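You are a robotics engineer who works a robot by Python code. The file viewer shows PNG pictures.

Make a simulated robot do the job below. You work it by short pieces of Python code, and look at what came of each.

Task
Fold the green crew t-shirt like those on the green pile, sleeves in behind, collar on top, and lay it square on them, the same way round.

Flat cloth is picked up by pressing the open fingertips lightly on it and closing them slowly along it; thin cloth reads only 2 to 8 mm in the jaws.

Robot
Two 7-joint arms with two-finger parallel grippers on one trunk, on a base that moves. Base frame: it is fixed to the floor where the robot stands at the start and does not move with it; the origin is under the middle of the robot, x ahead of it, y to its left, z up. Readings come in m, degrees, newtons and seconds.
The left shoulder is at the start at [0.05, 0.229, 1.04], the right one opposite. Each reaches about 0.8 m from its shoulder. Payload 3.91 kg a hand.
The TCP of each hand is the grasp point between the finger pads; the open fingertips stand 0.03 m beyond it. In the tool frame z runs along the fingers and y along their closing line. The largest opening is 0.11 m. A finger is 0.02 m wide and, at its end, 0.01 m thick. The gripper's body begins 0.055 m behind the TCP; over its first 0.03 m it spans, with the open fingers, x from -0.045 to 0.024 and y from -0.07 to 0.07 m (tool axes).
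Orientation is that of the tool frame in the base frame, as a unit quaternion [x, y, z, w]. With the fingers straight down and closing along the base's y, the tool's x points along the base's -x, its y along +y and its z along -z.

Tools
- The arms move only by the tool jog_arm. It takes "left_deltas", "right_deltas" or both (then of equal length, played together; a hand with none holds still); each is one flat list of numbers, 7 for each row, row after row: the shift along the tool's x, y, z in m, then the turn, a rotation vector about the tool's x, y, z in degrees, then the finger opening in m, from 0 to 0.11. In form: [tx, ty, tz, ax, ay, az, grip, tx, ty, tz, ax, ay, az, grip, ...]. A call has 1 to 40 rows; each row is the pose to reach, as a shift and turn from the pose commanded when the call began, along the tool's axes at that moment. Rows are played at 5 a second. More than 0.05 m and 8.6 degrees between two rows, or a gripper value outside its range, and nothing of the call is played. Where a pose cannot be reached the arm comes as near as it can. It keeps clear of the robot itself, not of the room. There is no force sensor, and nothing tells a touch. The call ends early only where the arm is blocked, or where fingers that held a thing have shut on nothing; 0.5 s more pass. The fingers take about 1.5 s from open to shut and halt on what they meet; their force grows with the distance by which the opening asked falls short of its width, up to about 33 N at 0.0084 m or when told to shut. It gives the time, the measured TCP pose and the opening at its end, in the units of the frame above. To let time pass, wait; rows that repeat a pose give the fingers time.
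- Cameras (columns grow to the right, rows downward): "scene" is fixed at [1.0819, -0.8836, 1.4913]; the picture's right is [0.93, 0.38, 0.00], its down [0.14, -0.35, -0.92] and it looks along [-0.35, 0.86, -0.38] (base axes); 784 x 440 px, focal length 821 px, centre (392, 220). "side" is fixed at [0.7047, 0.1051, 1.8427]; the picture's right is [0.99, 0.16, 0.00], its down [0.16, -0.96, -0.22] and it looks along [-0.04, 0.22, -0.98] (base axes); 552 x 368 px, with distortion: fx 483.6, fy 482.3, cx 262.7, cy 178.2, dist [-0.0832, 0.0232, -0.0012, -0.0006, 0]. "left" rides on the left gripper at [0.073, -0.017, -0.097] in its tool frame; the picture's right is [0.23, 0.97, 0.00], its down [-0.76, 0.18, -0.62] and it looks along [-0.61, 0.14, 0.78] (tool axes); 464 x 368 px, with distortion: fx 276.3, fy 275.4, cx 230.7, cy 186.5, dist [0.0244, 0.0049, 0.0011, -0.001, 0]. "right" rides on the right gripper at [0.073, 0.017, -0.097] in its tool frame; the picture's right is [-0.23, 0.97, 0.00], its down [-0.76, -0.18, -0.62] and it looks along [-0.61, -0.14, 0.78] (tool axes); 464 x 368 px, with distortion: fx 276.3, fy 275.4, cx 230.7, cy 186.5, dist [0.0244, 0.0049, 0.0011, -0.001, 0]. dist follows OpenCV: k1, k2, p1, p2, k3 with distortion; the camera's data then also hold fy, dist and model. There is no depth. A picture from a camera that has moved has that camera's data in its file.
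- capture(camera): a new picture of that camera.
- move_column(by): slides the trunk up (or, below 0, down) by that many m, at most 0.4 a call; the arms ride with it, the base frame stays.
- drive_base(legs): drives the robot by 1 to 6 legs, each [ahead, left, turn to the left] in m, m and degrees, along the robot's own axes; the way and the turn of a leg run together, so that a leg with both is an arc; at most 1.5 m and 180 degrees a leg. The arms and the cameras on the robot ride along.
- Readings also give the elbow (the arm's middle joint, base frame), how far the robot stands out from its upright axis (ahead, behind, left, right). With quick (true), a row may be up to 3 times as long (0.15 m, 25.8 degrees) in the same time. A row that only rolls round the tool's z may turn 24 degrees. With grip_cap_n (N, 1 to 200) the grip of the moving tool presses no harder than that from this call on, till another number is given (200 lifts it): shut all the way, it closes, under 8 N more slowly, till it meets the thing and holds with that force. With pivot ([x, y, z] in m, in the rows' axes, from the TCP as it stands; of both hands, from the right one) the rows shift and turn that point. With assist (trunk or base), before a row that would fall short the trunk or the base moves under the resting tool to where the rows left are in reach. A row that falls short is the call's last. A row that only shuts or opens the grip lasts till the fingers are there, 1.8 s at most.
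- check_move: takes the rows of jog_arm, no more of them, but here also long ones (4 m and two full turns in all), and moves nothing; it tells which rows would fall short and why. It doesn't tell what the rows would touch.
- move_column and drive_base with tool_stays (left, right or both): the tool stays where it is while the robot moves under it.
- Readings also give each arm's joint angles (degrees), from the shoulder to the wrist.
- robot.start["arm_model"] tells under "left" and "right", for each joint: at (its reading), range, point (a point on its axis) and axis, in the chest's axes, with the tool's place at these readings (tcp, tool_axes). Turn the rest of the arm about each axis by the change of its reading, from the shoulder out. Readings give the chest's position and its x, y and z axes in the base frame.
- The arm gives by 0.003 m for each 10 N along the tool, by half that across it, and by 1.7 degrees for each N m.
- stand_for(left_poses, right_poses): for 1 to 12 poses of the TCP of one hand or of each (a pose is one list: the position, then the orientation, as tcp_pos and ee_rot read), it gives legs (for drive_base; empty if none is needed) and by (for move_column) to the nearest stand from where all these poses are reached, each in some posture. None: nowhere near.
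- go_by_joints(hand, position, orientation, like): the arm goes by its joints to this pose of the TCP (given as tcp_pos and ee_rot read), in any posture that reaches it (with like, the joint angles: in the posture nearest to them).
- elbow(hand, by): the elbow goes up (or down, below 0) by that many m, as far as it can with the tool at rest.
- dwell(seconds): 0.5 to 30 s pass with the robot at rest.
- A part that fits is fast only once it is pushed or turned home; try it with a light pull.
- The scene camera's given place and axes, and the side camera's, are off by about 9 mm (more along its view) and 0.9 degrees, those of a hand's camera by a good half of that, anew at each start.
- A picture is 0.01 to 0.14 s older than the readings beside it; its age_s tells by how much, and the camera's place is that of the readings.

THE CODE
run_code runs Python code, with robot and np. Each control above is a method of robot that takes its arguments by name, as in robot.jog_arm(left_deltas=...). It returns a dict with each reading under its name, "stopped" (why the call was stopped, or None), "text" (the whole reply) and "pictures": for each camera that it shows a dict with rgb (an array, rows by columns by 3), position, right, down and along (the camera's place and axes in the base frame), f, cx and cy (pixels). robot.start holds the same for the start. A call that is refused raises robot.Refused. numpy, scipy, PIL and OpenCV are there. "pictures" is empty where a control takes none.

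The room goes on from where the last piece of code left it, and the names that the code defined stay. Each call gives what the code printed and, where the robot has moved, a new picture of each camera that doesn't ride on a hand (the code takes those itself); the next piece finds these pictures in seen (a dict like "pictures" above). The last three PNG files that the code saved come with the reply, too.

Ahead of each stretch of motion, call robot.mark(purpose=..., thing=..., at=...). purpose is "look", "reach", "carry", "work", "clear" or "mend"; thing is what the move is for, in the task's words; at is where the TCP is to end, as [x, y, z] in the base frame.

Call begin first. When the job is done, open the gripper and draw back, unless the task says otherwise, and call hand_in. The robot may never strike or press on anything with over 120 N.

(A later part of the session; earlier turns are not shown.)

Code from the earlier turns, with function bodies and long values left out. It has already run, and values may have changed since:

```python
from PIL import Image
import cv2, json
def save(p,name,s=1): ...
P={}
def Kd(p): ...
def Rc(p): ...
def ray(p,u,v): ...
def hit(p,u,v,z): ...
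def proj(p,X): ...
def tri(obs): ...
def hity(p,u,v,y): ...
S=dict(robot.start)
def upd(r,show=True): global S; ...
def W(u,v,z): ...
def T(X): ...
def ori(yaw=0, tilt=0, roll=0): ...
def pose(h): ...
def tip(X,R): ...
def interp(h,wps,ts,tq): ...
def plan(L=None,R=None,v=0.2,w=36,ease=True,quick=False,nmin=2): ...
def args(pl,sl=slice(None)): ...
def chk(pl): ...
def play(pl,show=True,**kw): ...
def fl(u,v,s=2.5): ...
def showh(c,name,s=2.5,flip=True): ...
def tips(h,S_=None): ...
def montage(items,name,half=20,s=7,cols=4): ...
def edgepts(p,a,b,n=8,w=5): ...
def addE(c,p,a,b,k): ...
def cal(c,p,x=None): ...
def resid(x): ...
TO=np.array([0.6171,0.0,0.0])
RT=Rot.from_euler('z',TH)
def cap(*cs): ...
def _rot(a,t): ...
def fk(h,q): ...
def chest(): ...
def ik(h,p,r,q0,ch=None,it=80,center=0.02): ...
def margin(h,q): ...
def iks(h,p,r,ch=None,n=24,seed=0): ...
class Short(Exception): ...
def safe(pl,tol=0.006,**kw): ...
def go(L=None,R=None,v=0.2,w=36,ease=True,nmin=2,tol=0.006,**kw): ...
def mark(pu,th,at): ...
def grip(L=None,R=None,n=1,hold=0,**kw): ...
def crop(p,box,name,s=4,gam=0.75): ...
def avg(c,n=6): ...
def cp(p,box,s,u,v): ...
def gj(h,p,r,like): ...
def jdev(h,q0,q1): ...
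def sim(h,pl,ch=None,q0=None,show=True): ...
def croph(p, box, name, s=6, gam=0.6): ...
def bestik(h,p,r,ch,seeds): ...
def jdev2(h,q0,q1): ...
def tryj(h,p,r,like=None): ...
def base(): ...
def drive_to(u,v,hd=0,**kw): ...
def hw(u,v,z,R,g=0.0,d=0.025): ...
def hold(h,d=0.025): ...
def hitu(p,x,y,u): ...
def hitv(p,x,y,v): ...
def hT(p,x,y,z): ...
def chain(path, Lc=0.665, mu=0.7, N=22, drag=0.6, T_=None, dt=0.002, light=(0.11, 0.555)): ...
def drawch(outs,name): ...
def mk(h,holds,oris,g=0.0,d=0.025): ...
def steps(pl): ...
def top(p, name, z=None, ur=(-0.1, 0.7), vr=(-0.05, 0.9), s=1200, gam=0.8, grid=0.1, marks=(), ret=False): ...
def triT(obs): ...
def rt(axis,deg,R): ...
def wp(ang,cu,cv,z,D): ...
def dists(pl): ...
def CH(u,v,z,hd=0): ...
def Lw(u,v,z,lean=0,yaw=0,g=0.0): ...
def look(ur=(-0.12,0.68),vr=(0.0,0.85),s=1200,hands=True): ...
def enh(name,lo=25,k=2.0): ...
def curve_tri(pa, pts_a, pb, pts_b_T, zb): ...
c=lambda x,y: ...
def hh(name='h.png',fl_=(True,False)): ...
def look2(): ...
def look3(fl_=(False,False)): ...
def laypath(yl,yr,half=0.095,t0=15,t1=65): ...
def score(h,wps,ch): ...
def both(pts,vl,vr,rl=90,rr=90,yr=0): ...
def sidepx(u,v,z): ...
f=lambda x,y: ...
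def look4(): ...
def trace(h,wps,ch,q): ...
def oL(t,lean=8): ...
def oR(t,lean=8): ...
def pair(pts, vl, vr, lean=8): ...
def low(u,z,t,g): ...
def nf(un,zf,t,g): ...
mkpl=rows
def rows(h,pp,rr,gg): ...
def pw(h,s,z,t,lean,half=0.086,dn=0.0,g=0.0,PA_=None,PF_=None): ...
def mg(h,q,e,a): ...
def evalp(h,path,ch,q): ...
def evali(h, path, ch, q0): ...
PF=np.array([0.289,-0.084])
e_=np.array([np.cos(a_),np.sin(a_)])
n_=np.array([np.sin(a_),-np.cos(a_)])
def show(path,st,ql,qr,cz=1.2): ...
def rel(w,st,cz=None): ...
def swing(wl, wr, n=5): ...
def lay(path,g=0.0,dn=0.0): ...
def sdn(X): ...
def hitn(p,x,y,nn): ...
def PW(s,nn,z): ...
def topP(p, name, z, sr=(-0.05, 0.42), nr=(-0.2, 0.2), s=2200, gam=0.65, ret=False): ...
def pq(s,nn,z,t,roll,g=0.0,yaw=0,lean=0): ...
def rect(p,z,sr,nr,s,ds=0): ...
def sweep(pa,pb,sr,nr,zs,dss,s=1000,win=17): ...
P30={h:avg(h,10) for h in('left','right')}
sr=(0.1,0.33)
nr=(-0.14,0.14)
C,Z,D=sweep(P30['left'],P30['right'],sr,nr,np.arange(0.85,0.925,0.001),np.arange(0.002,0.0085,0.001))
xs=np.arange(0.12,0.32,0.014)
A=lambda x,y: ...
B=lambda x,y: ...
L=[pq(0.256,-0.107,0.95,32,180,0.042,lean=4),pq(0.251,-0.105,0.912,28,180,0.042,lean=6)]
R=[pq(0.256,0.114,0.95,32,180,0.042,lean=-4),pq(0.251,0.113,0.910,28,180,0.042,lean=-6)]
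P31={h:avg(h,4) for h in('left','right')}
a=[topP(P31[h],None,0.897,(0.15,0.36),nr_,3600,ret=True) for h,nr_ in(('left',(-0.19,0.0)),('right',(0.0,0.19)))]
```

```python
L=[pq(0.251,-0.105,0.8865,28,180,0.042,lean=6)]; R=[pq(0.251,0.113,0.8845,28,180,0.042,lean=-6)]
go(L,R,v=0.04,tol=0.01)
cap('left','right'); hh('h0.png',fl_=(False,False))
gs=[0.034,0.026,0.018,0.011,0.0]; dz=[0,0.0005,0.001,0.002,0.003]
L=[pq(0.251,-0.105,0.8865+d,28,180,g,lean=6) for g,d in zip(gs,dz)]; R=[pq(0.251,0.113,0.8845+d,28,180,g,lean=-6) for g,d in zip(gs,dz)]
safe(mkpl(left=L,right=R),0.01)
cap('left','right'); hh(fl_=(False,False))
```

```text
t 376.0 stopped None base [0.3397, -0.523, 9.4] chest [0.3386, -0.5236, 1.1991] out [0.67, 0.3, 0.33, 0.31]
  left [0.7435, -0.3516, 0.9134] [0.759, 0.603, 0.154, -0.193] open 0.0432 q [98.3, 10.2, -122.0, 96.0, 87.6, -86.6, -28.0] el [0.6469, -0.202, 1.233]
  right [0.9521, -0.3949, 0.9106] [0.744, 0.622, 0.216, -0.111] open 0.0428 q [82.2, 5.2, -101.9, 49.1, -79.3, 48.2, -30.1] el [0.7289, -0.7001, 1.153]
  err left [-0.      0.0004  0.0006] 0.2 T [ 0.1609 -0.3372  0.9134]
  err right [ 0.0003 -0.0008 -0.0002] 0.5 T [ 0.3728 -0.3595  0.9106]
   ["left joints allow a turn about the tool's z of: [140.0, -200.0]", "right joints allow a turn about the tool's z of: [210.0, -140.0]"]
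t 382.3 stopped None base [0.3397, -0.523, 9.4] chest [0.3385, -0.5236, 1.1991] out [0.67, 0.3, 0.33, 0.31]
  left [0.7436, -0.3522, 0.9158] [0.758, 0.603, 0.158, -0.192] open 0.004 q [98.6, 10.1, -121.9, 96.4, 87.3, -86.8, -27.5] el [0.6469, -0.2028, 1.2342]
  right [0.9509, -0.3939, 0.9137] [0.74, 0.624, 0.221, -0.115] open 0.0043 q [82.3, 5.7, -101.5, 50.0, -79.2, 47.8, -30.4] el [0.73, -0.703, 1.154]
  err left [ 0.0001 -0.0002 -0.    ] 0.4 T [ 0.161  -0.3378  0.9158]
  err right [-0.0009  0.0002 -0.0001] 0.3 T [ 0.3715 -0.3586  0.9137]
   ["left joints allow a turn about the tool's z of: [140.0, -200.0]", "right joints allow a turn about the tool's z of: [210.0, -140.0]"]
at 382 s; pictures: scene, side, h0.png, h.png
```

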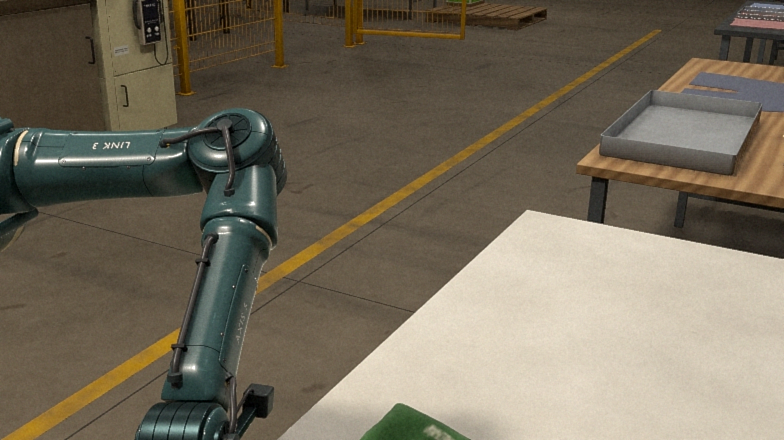

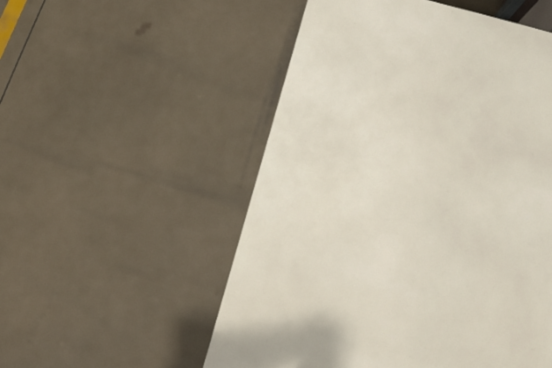

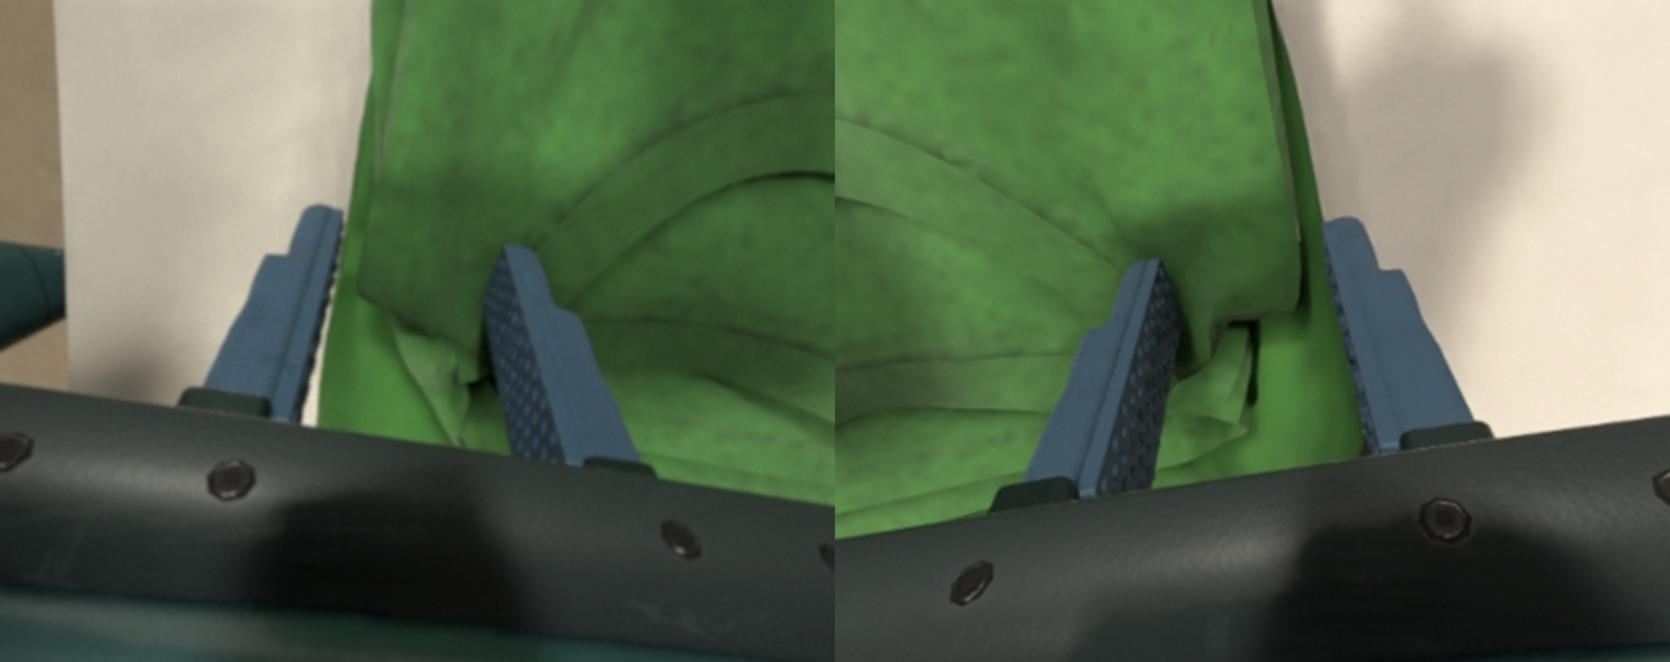

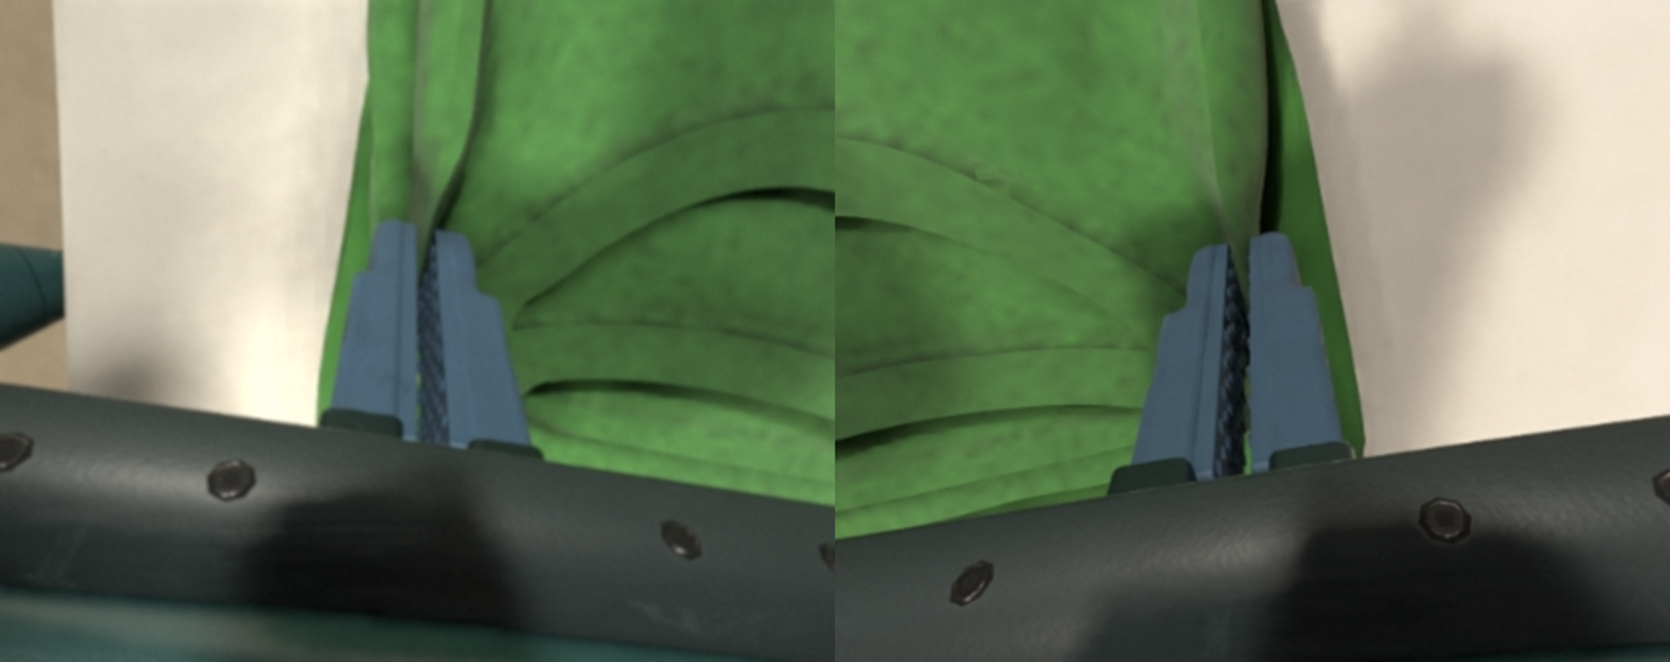

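```python
mark('work','green t-shirt: draw the collar level with those on the pile',pq(0.318,-0.105,0.89,28,180)[0])
L=[pq(0.252,-0.105,0.91,30,180,0,lean=6),pq(0.275,-0.104,0.925,34,180,0,lean=6)]
R=[pq(0.252,0.113,0.908,30,180,0,lean=-6),pq(0.275,0.113,0.923,34,180,0,lean=-6)]
go(L,R,v=0.04,tol=0.01)
P32={h:avg(h,3) for h in('left','right','scene')}; P.update(P32); hh(fl_=(False,False))
crop(P32['scene'],(340,390,500,440),'sc.png',7,0.55)
a=[topP(P32[h],None,0.878,(0.17,0.38),nr_,3600,ret=True) for h,nr_ in(('left',(-0.17,0.03)),('right',(-0.03,0.17)))]
Image.fromarray(np.hstack([np.array(x) for x in a])).save('t.png')
```

```text
t 384.2 stopped None base [0.3397, -0.523, 9.4] chest [0.3386, -0.5235, 1.1991] out [0.66, 0.3, 0.3, 0.36]
  left [0.739, -0.3783, 0.9502] [0.747, 0.596, 0.193, -0.223] open 0.004 q [102.0, 3.9, -120.4, 95.2, 91.7, -93.2, -24.8] el [0.6519, -0.236, 1.2539]
  right [0.9469, -0.4199, 0.9474] [0.729, 0.617, 0.257, -0.145] open 0.0043 q [85.6, 15.4, -101.4, 62.9, -77.9, 43.8, -28.7] el [0.734, -0.7549, 1.1721]
  err left [-0.0001  0.      0.0005] 0.5 T [ 0.1591 -0.3642  0.9502]
  err right [ 0.0002  0.0004 -0.0003] 0.2 T [ 0.3701 -0.3849  0.9474]
   ["left joints allow a turn about the tool's z of: [140.0, -200.0]", "right joints allow a turn about the tool's z of: [230.0, -140.0]"]
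at 384 s; pictures: scene, side, h.png, sc.png, t.png
```

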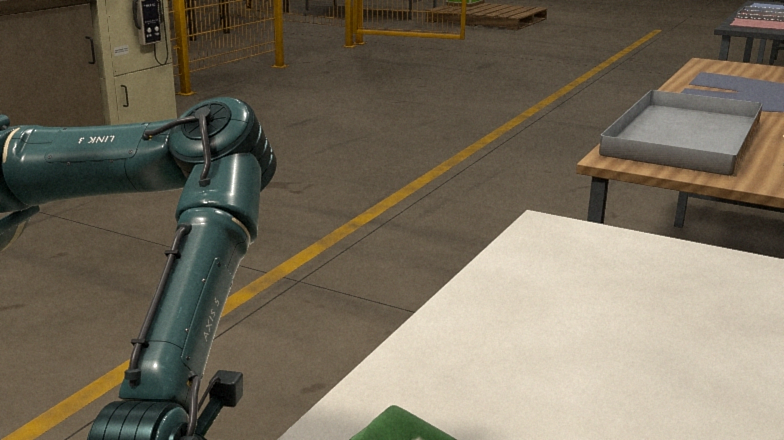

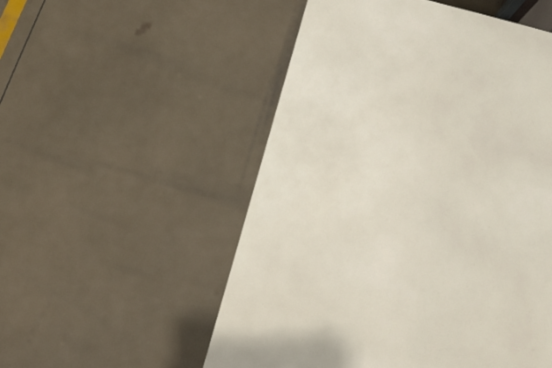

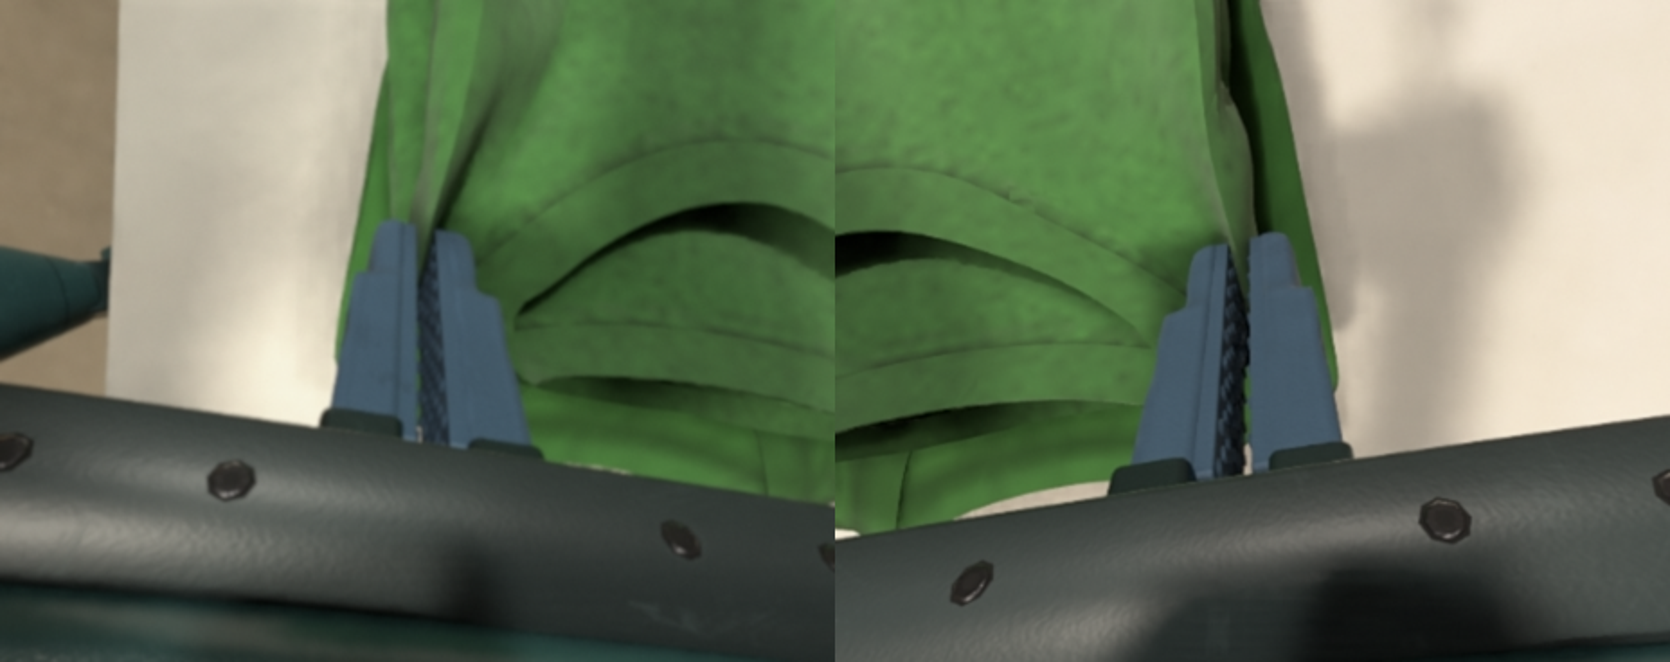

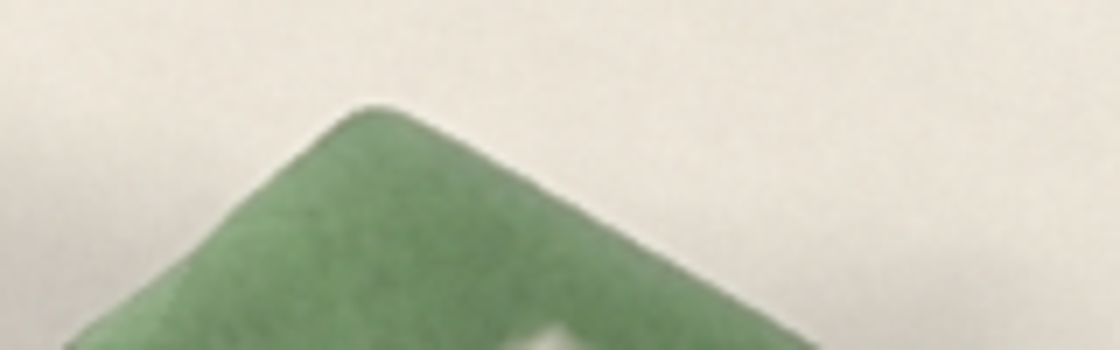

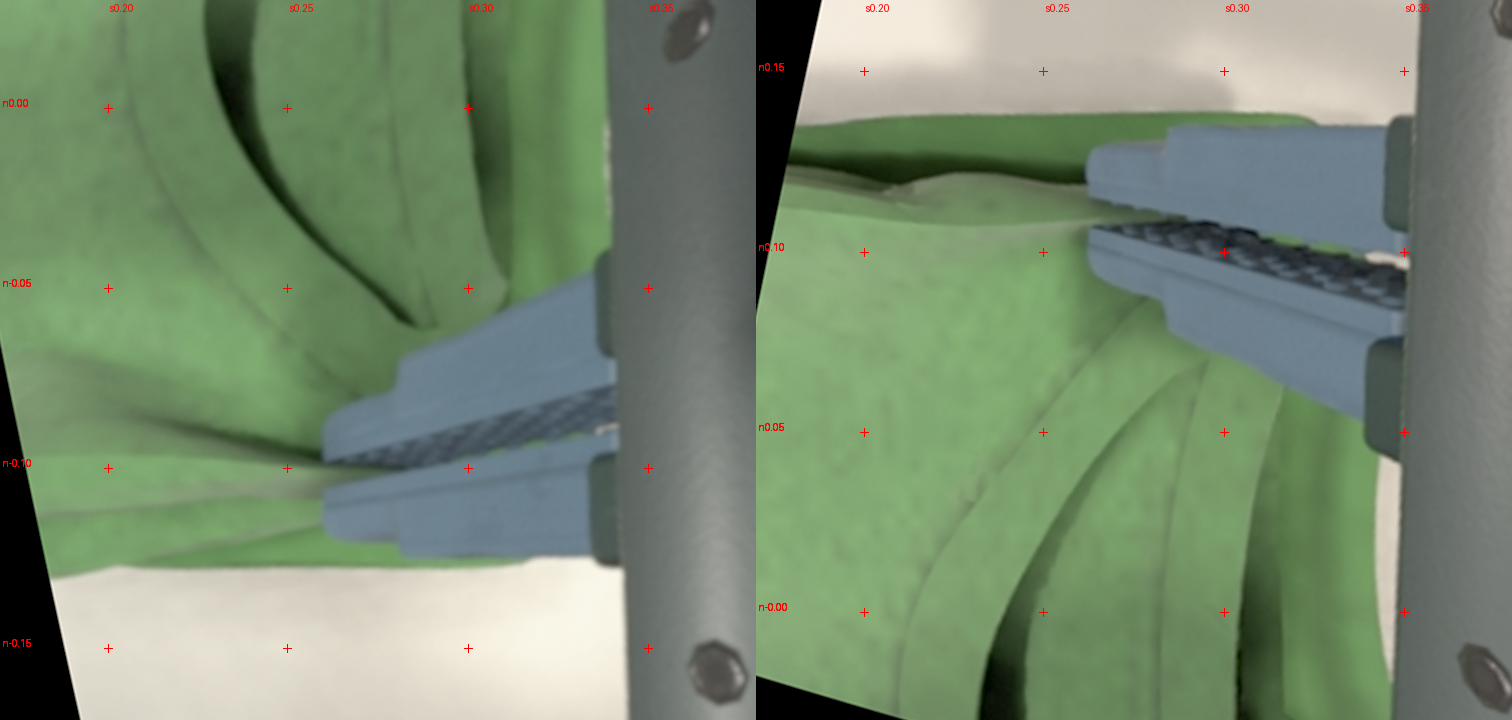

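```python
L=[pq(0.302,-0.104,0.924,36,180,0,lean=6),pq(0.319,-0.104,0.912,36,180,0,lean=6),pq(0.319,-0.105,0.892,32,180,0,lean=6)]
R=[pq(0.302,0.113,0.922,36,180,0,lean=-6),pq(0.319,0.113,0.910,36,180,0,lean=-6),pq(0.319,0.113,0.891,32,180,0,lean=-6)]
go(L,R,v=0.04,tol=0.01)
P33={h:avg(h,3) for h in('left','right','scene')}; P.update(P33); hh(fl_=(False,False))
crop(P33['scene'],(340,390,500,440),'sc.png',7,0.55)
a=[topP(P33[h],None,0.878,(0.2,0.41),nr_,3600,ret=True) for h,nr_ in(('left',(-0.17,0.03)),('right',(-0.03,0.17)))]
Image.fromarray(np.hstack([np.array(x) for x in a])).save('t.png')
```

```text
t 386.6 stopped None base [0.3397, -0.523, 9.4] chest [0.3385, -0.5236, 1.1992] out [0.64, 0.3, 0.3, 0.4]
  left [0.7299, -0.4207, 0.9166] [0.755, 0.593, 0.181, -0.213] open 0.004 q [96.4, -2.3, -119.7, 90.3, 90.6, -92.1, -22.3] el [0.6599, -0.269, 1.224]
  right [0.9381, -0.4631, 0.9167] [0.735, 0.617, 0.248, -0.135] open 0.0043 q [83.8, 21.9, -103.4, 69.4, -80.8, 41.4, -27.8] el [0.7289, -0.79, 1.1629]
  err left [ 0.0003 -0.0003 -0.0007] 0.5 T [ 0.1542 -0.4073  0.9166]
  err right [ 0.     -0.0005  0.0004] 0.4 T [ 0.3656 -0.4287  0.9167]
   ["left joints allow a turn about the tool's z of: [150.0, -190.0]", "right joints allow a turn about the tool's z of: [230.0, -140.0]"]
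at 387 s; pictures: scene, side, h.png, sc.png, t.png
```

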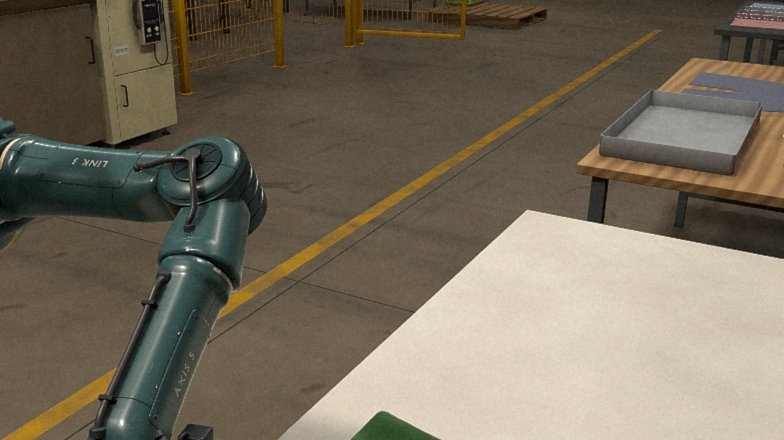

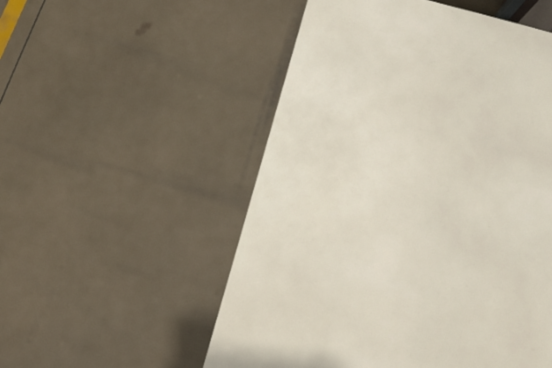

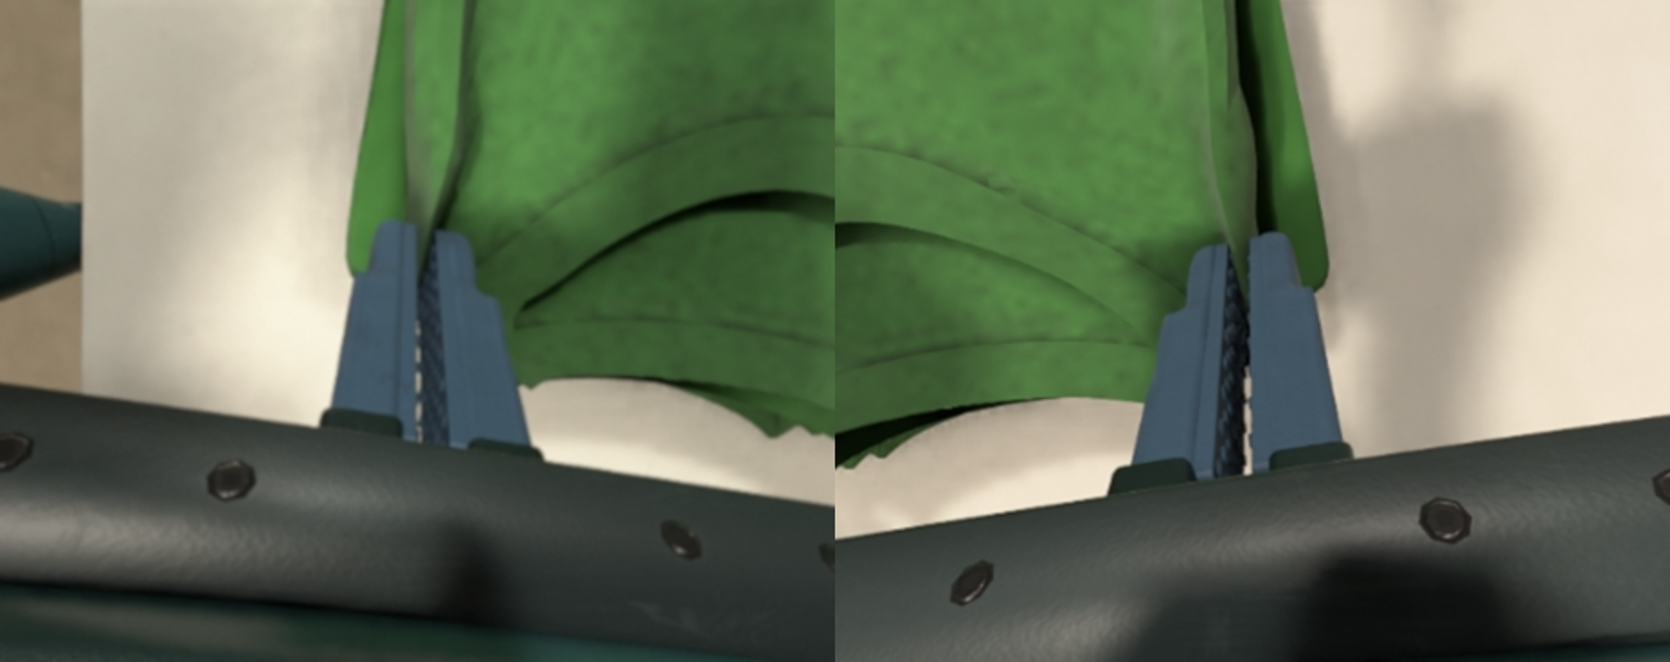

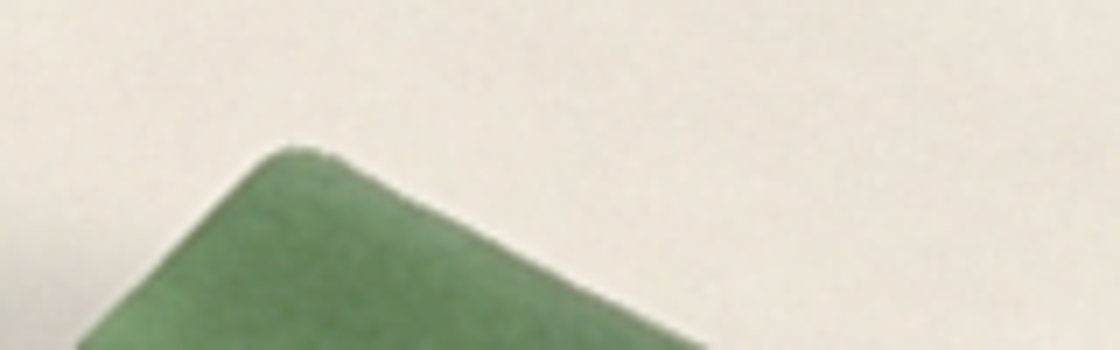

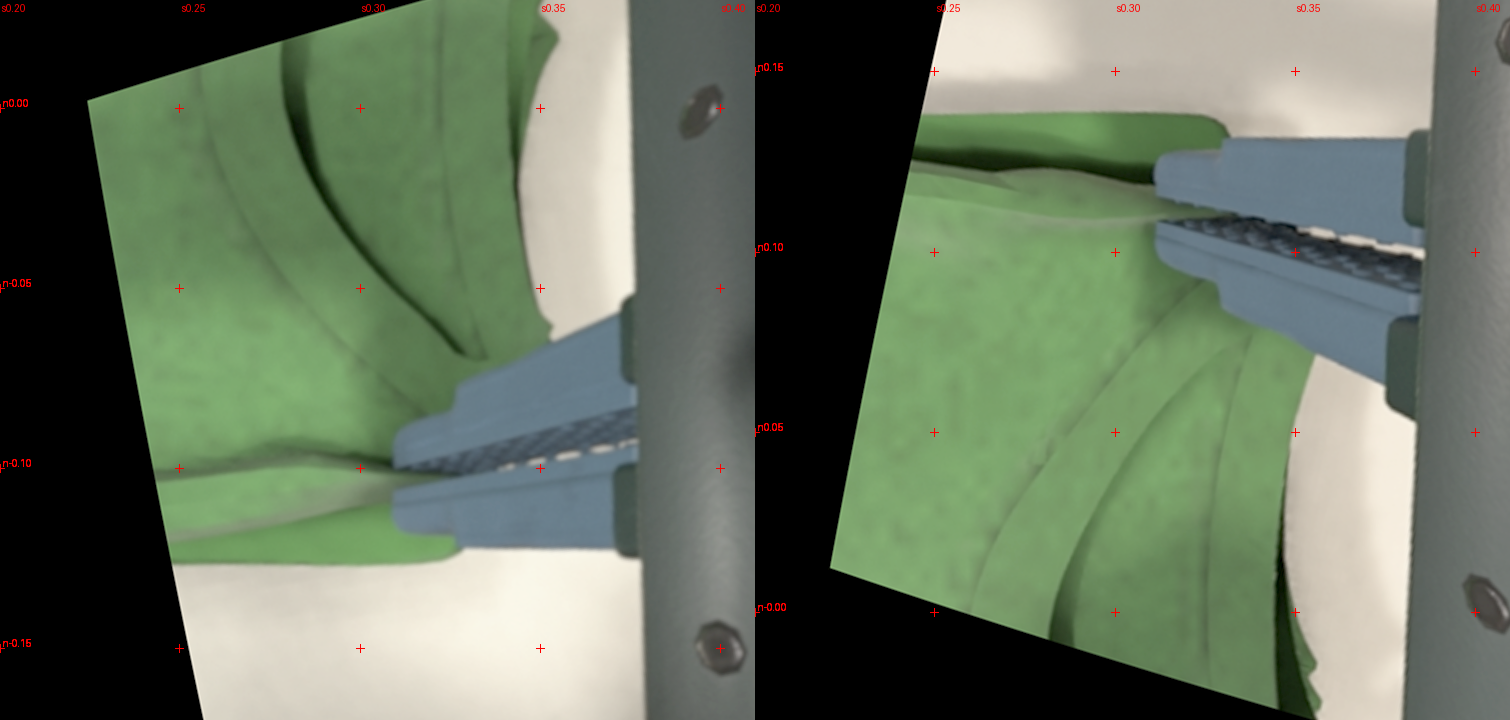

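```python
mark('clear','folded green t-shirt',pq(0.27,-0.14,1.14,42,180)[0])
L=[pq(0.319,-0.120,0.893,32,180,0.035,lean=6),pq(0.319,-0.138,0.898,32,180,0.04,lean=6),pq(0.318,-0.15,0.93,33,180,0.045,lean=5)]
R=[pq(0.319,0.128,0.892,32,180,0.035,lean=-6),pq(0.319,0.146,0.897,32,180,0.04,lean=-6),pq(0.318,0.155,0.93,33,180,0.045,lean=-5)]
pl1=plan(L,R,v=0.035); safe(pl1,0.01)
L=[pq(0.29,-0.14,1.03,38,180,0.07,lean=0),pq(0.24,-0.13,1.15,42,180,0.09,lean=-3)]
R=[pq(0.29,0.135,1.03,38,180,0.07,lean=0),pq(0.24,0.115,1.15,42,180,0.09,lean=0)]
go(L,R,v=0.18,tol=0.012)
P34={h:avg(h,6) for h in('left','right','scene')}; P.update(P34); hh(fl_=(False,False))
a=[topP(P34[h],None,0.893,(-0.05,0.40),(-0.2,0.2),1800,ret=True) for h in('left','right')]
Image.fromarray(np.hstack([np.array(x) for x in a])).save('t.png')
print(sdn(T(P34['left']['position'])),sdn(T(P34['right']['position'])))
```

```text
t 389.1 stopped None base [0.3397, -0.523, 9.4] chest [0.3382, -0.5235, 1.2001] out [0.69, 0.3, 0.3, 0.38]
  left [0.6845, -0.4111, 0.9552] [0.747, 0.599, 0.195, -0.212] open 0.0446 q [102.0, 1.1, -117.2, 104.1, 93.6, -94.6, -12.7] el [0.6539, -0.2518, 1.256]
  right [0.9795, -0.47, 0.9551] [0.732, 0.618, 0.246, -0.145] open 0.0446 q [84.4, 18.8, -97.2, 56.9, -73.3, 49.6, -39.9] el [0.7319, -0.7729, 1.1681]
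  err left [-0.0006 -0.0002  0.0001] 0.4 T [ 0.1081 -0.4023  0.9552]
  err right [-0.0003  0.0004  0.    ] 0.4 T [ 0.4075 -0.4315  0.9551]
   ["left joints allow a turn about the tool's z of: [150.0, -190.0]", "right joints allow a turn about the tool's z of: [240.0, -130.0]"]
t 391.0 stopped None base [0.3397, -0.523, 9.4] chest [0.3383, -0.5237, 1.1996] out [0.7, 0.3, 0.33, 0.33]
  left [0.7174, -0.3405, 1.1727] [0.717, 0.598, 0.291, -0.208] open 0.0904 q [137.5, 11.0, -117.8, 107.2, 108.4, -100.4, -31.7] el [0.5559, -0.213, 1.4199]
  right [0.9589, -0.3904, 1.1735] [0.723, 0.591, 0.276, -0.227] open 0.0904 q [101.0, 10.3, -87.5, 50.3, -63.5, 63.7, -31.6] el [0.729, -0.7282, 1.2589]
  err left [0.0012 0.0009 0.0004] 0.2 T [ 0.1338 -0.3288  1.1727]
  err right [ 0.0015 -0.0003  0.0012] 0.2 T [ 0.3791 -0.3543  1.1735]
   ["left joints allow a turn about the tool's z of: [140.0, -220.0]", "right joints allow a turn about the tool's z of: [230.0, -140.0]"]
[ 0.271 -0.153  1.288] [0.27  0.134 1.29 ]
at 391 s; pictures: scene, side, h.png, t.png
```

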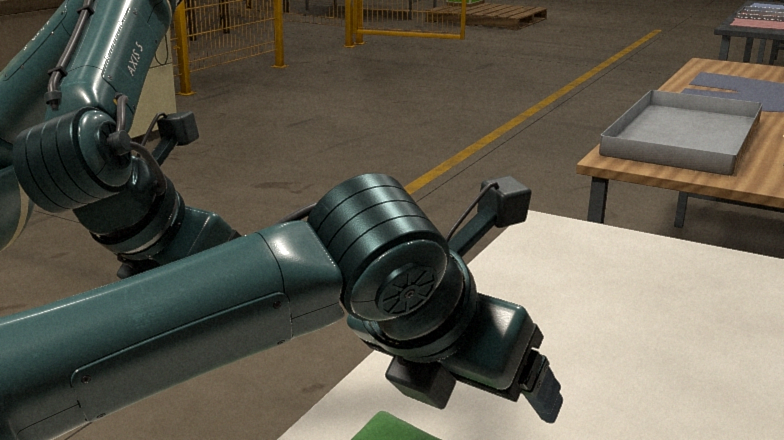

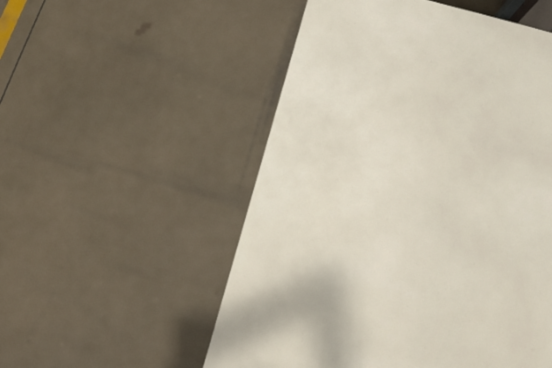

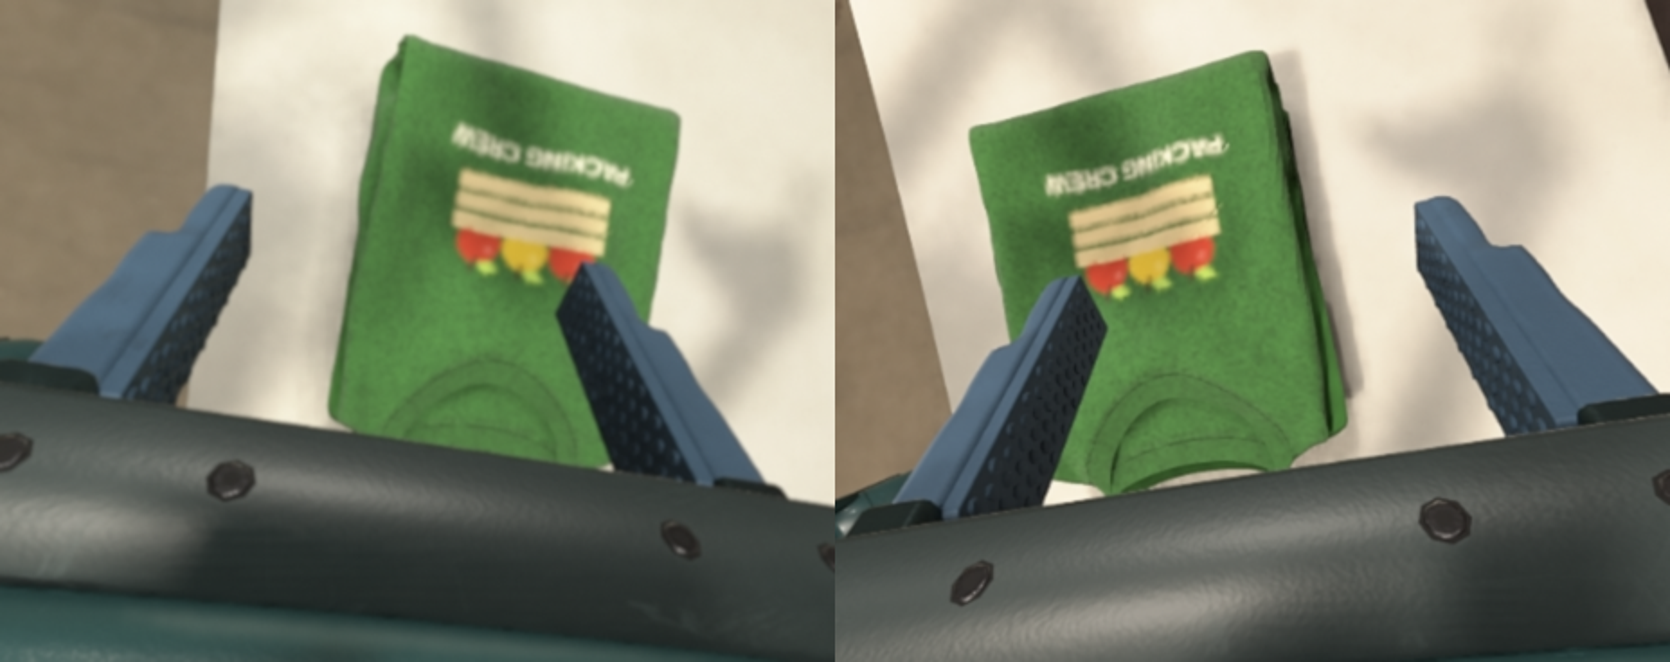

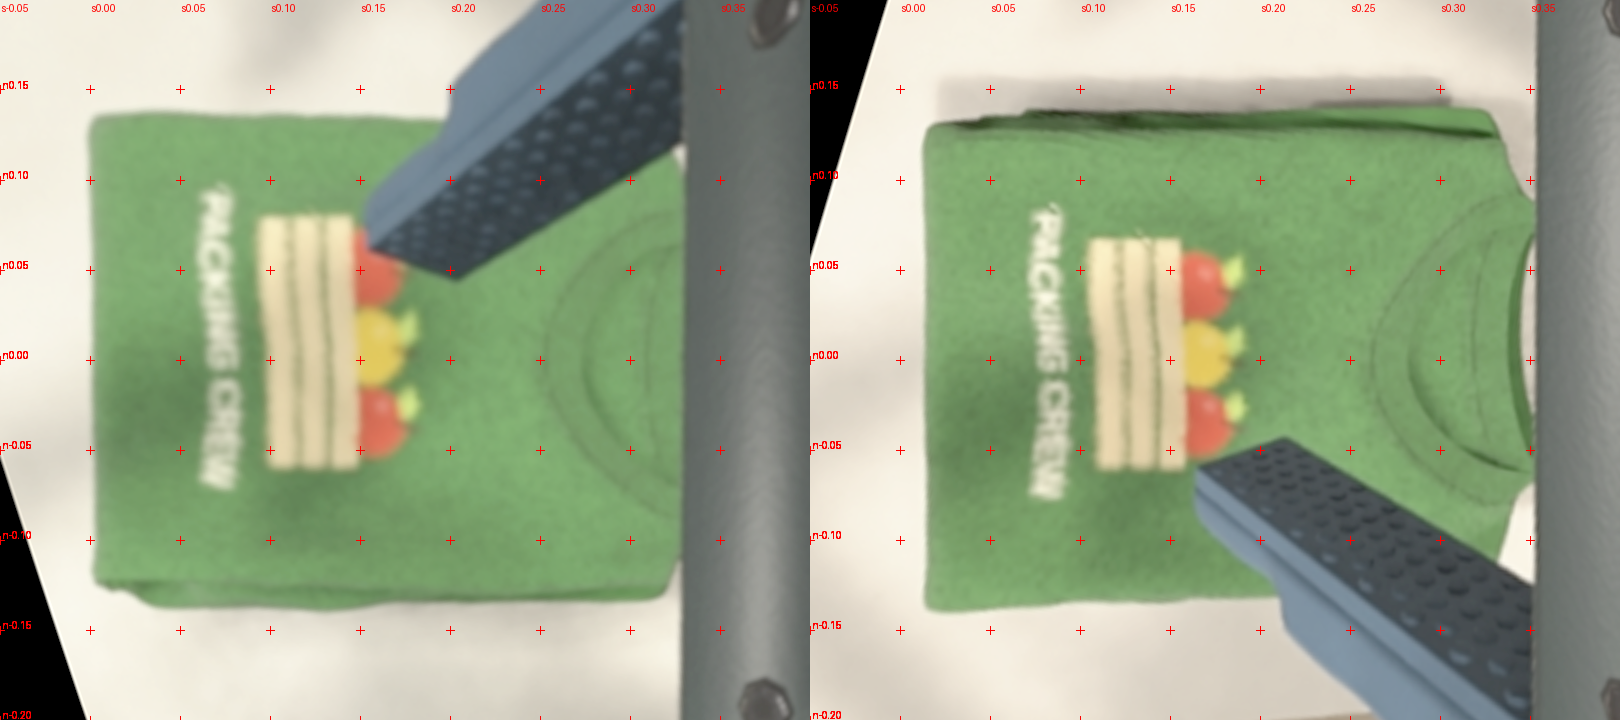

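```python
A=lambda x,y:(P34['left'],x/1.8,y/1.8); B=lambda x,y:(P34['right'],(x-835)/1.8,y/1.8)
out={}
for nm,a,b in[('fold near',(405,38),(972,130)),('fold far',(678,114),(1264,53)),('basket near',(462,170),(1070,212)),('basket far',(609,201),(1212,175)),('yellow',(524,252),(1149,265)),('neck low',(487,358),(1176,374))]:
    X,e=tri([A(*a),B(*b)]); out[nm]=sdn(T(X)); print(nm,out[nm])
d=out['fold far']-out['fold near']; print('width',np.linalg.norm(d[:2]).round(3),'fold skew deg',np.degrees(np.arctan2(d[0],d[1])).round(1))
d=out['neck low']-(out['fold far']+out['fold near'])/2; print('axis skew deg',np.degrees(np.arctan2(d[1],d[0])).round(1))
print('pile corners now',sdn(hT(*B(1346,425),0.862)),sdn(hT(*A(331,408),0.861)),' before: (0.326,0.139) (0.327,-0.127)')
crop(P34['left'],(160,0,400,280),'a.png',3.6,0.6); crop(P34['right'],(60,10,310,290),'b.png',3.6,0.6)
print(S['left_opening'],S['right_opening'],hold('left',.03),hold('right',.03))
```

```text
fold near [ 0.023 -0.125  0.911]
fold far [0.011 0.129 0.895]
basket near [ 0.106 -0.059  0.894]
basket far [0.106 0.071 0.905]
yellow [0.165 0.004 0.899]
neck low [0.257 0.    0.864]
width 0.254 fold skew deg -2.7
axis skew deg -0.5
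pile corners now [0.331 0.138 0.862] [ 0.316 -0.129  0.861]  before: (0.326,0.139) (0.327,-0.127)
0.0904 0.0904 [ 0.1369 -0.309   1.1504] [ 0.381  -0.3344  1.1512]
at 391 s; pictures: a.png, b.png
```

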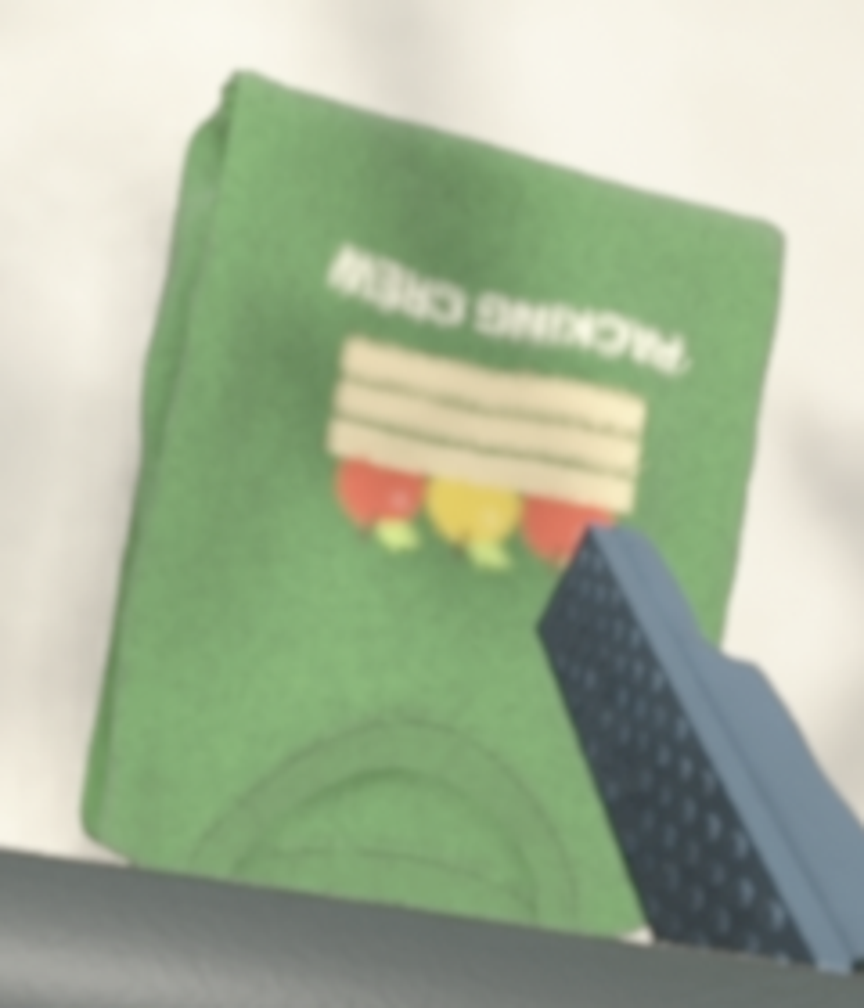

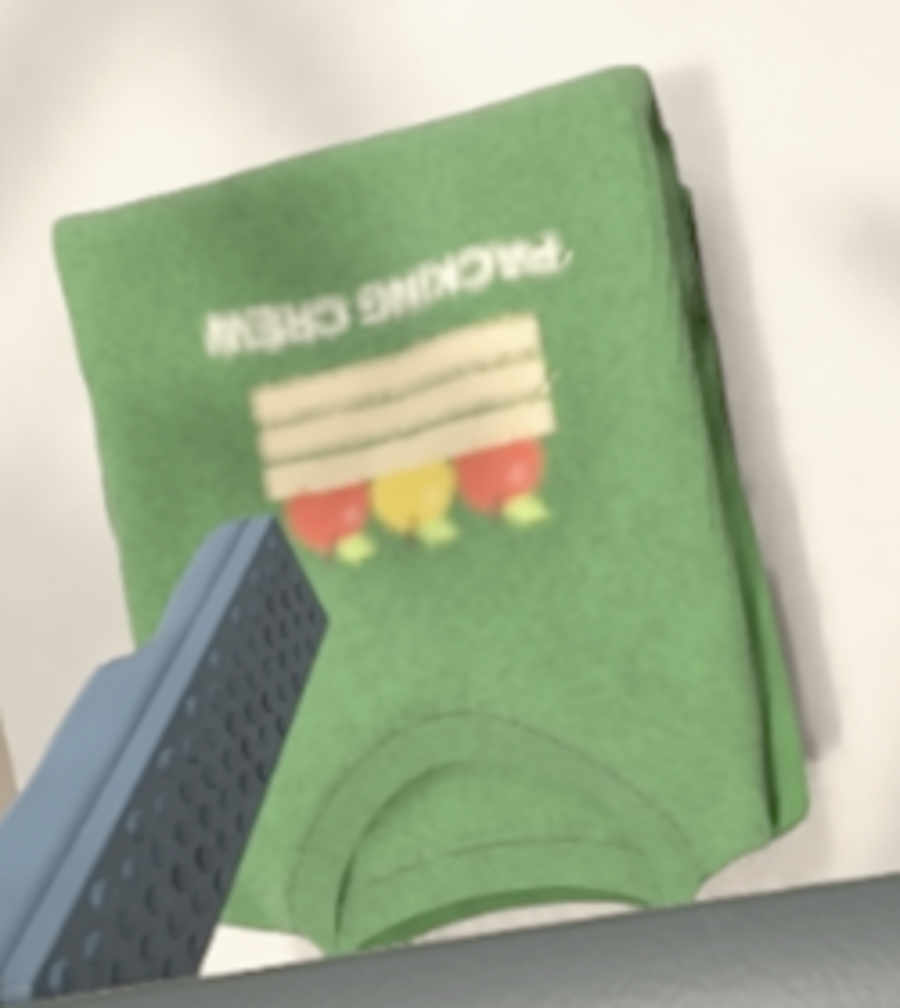

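Request:
hand_in()

```text
Handed in.
```

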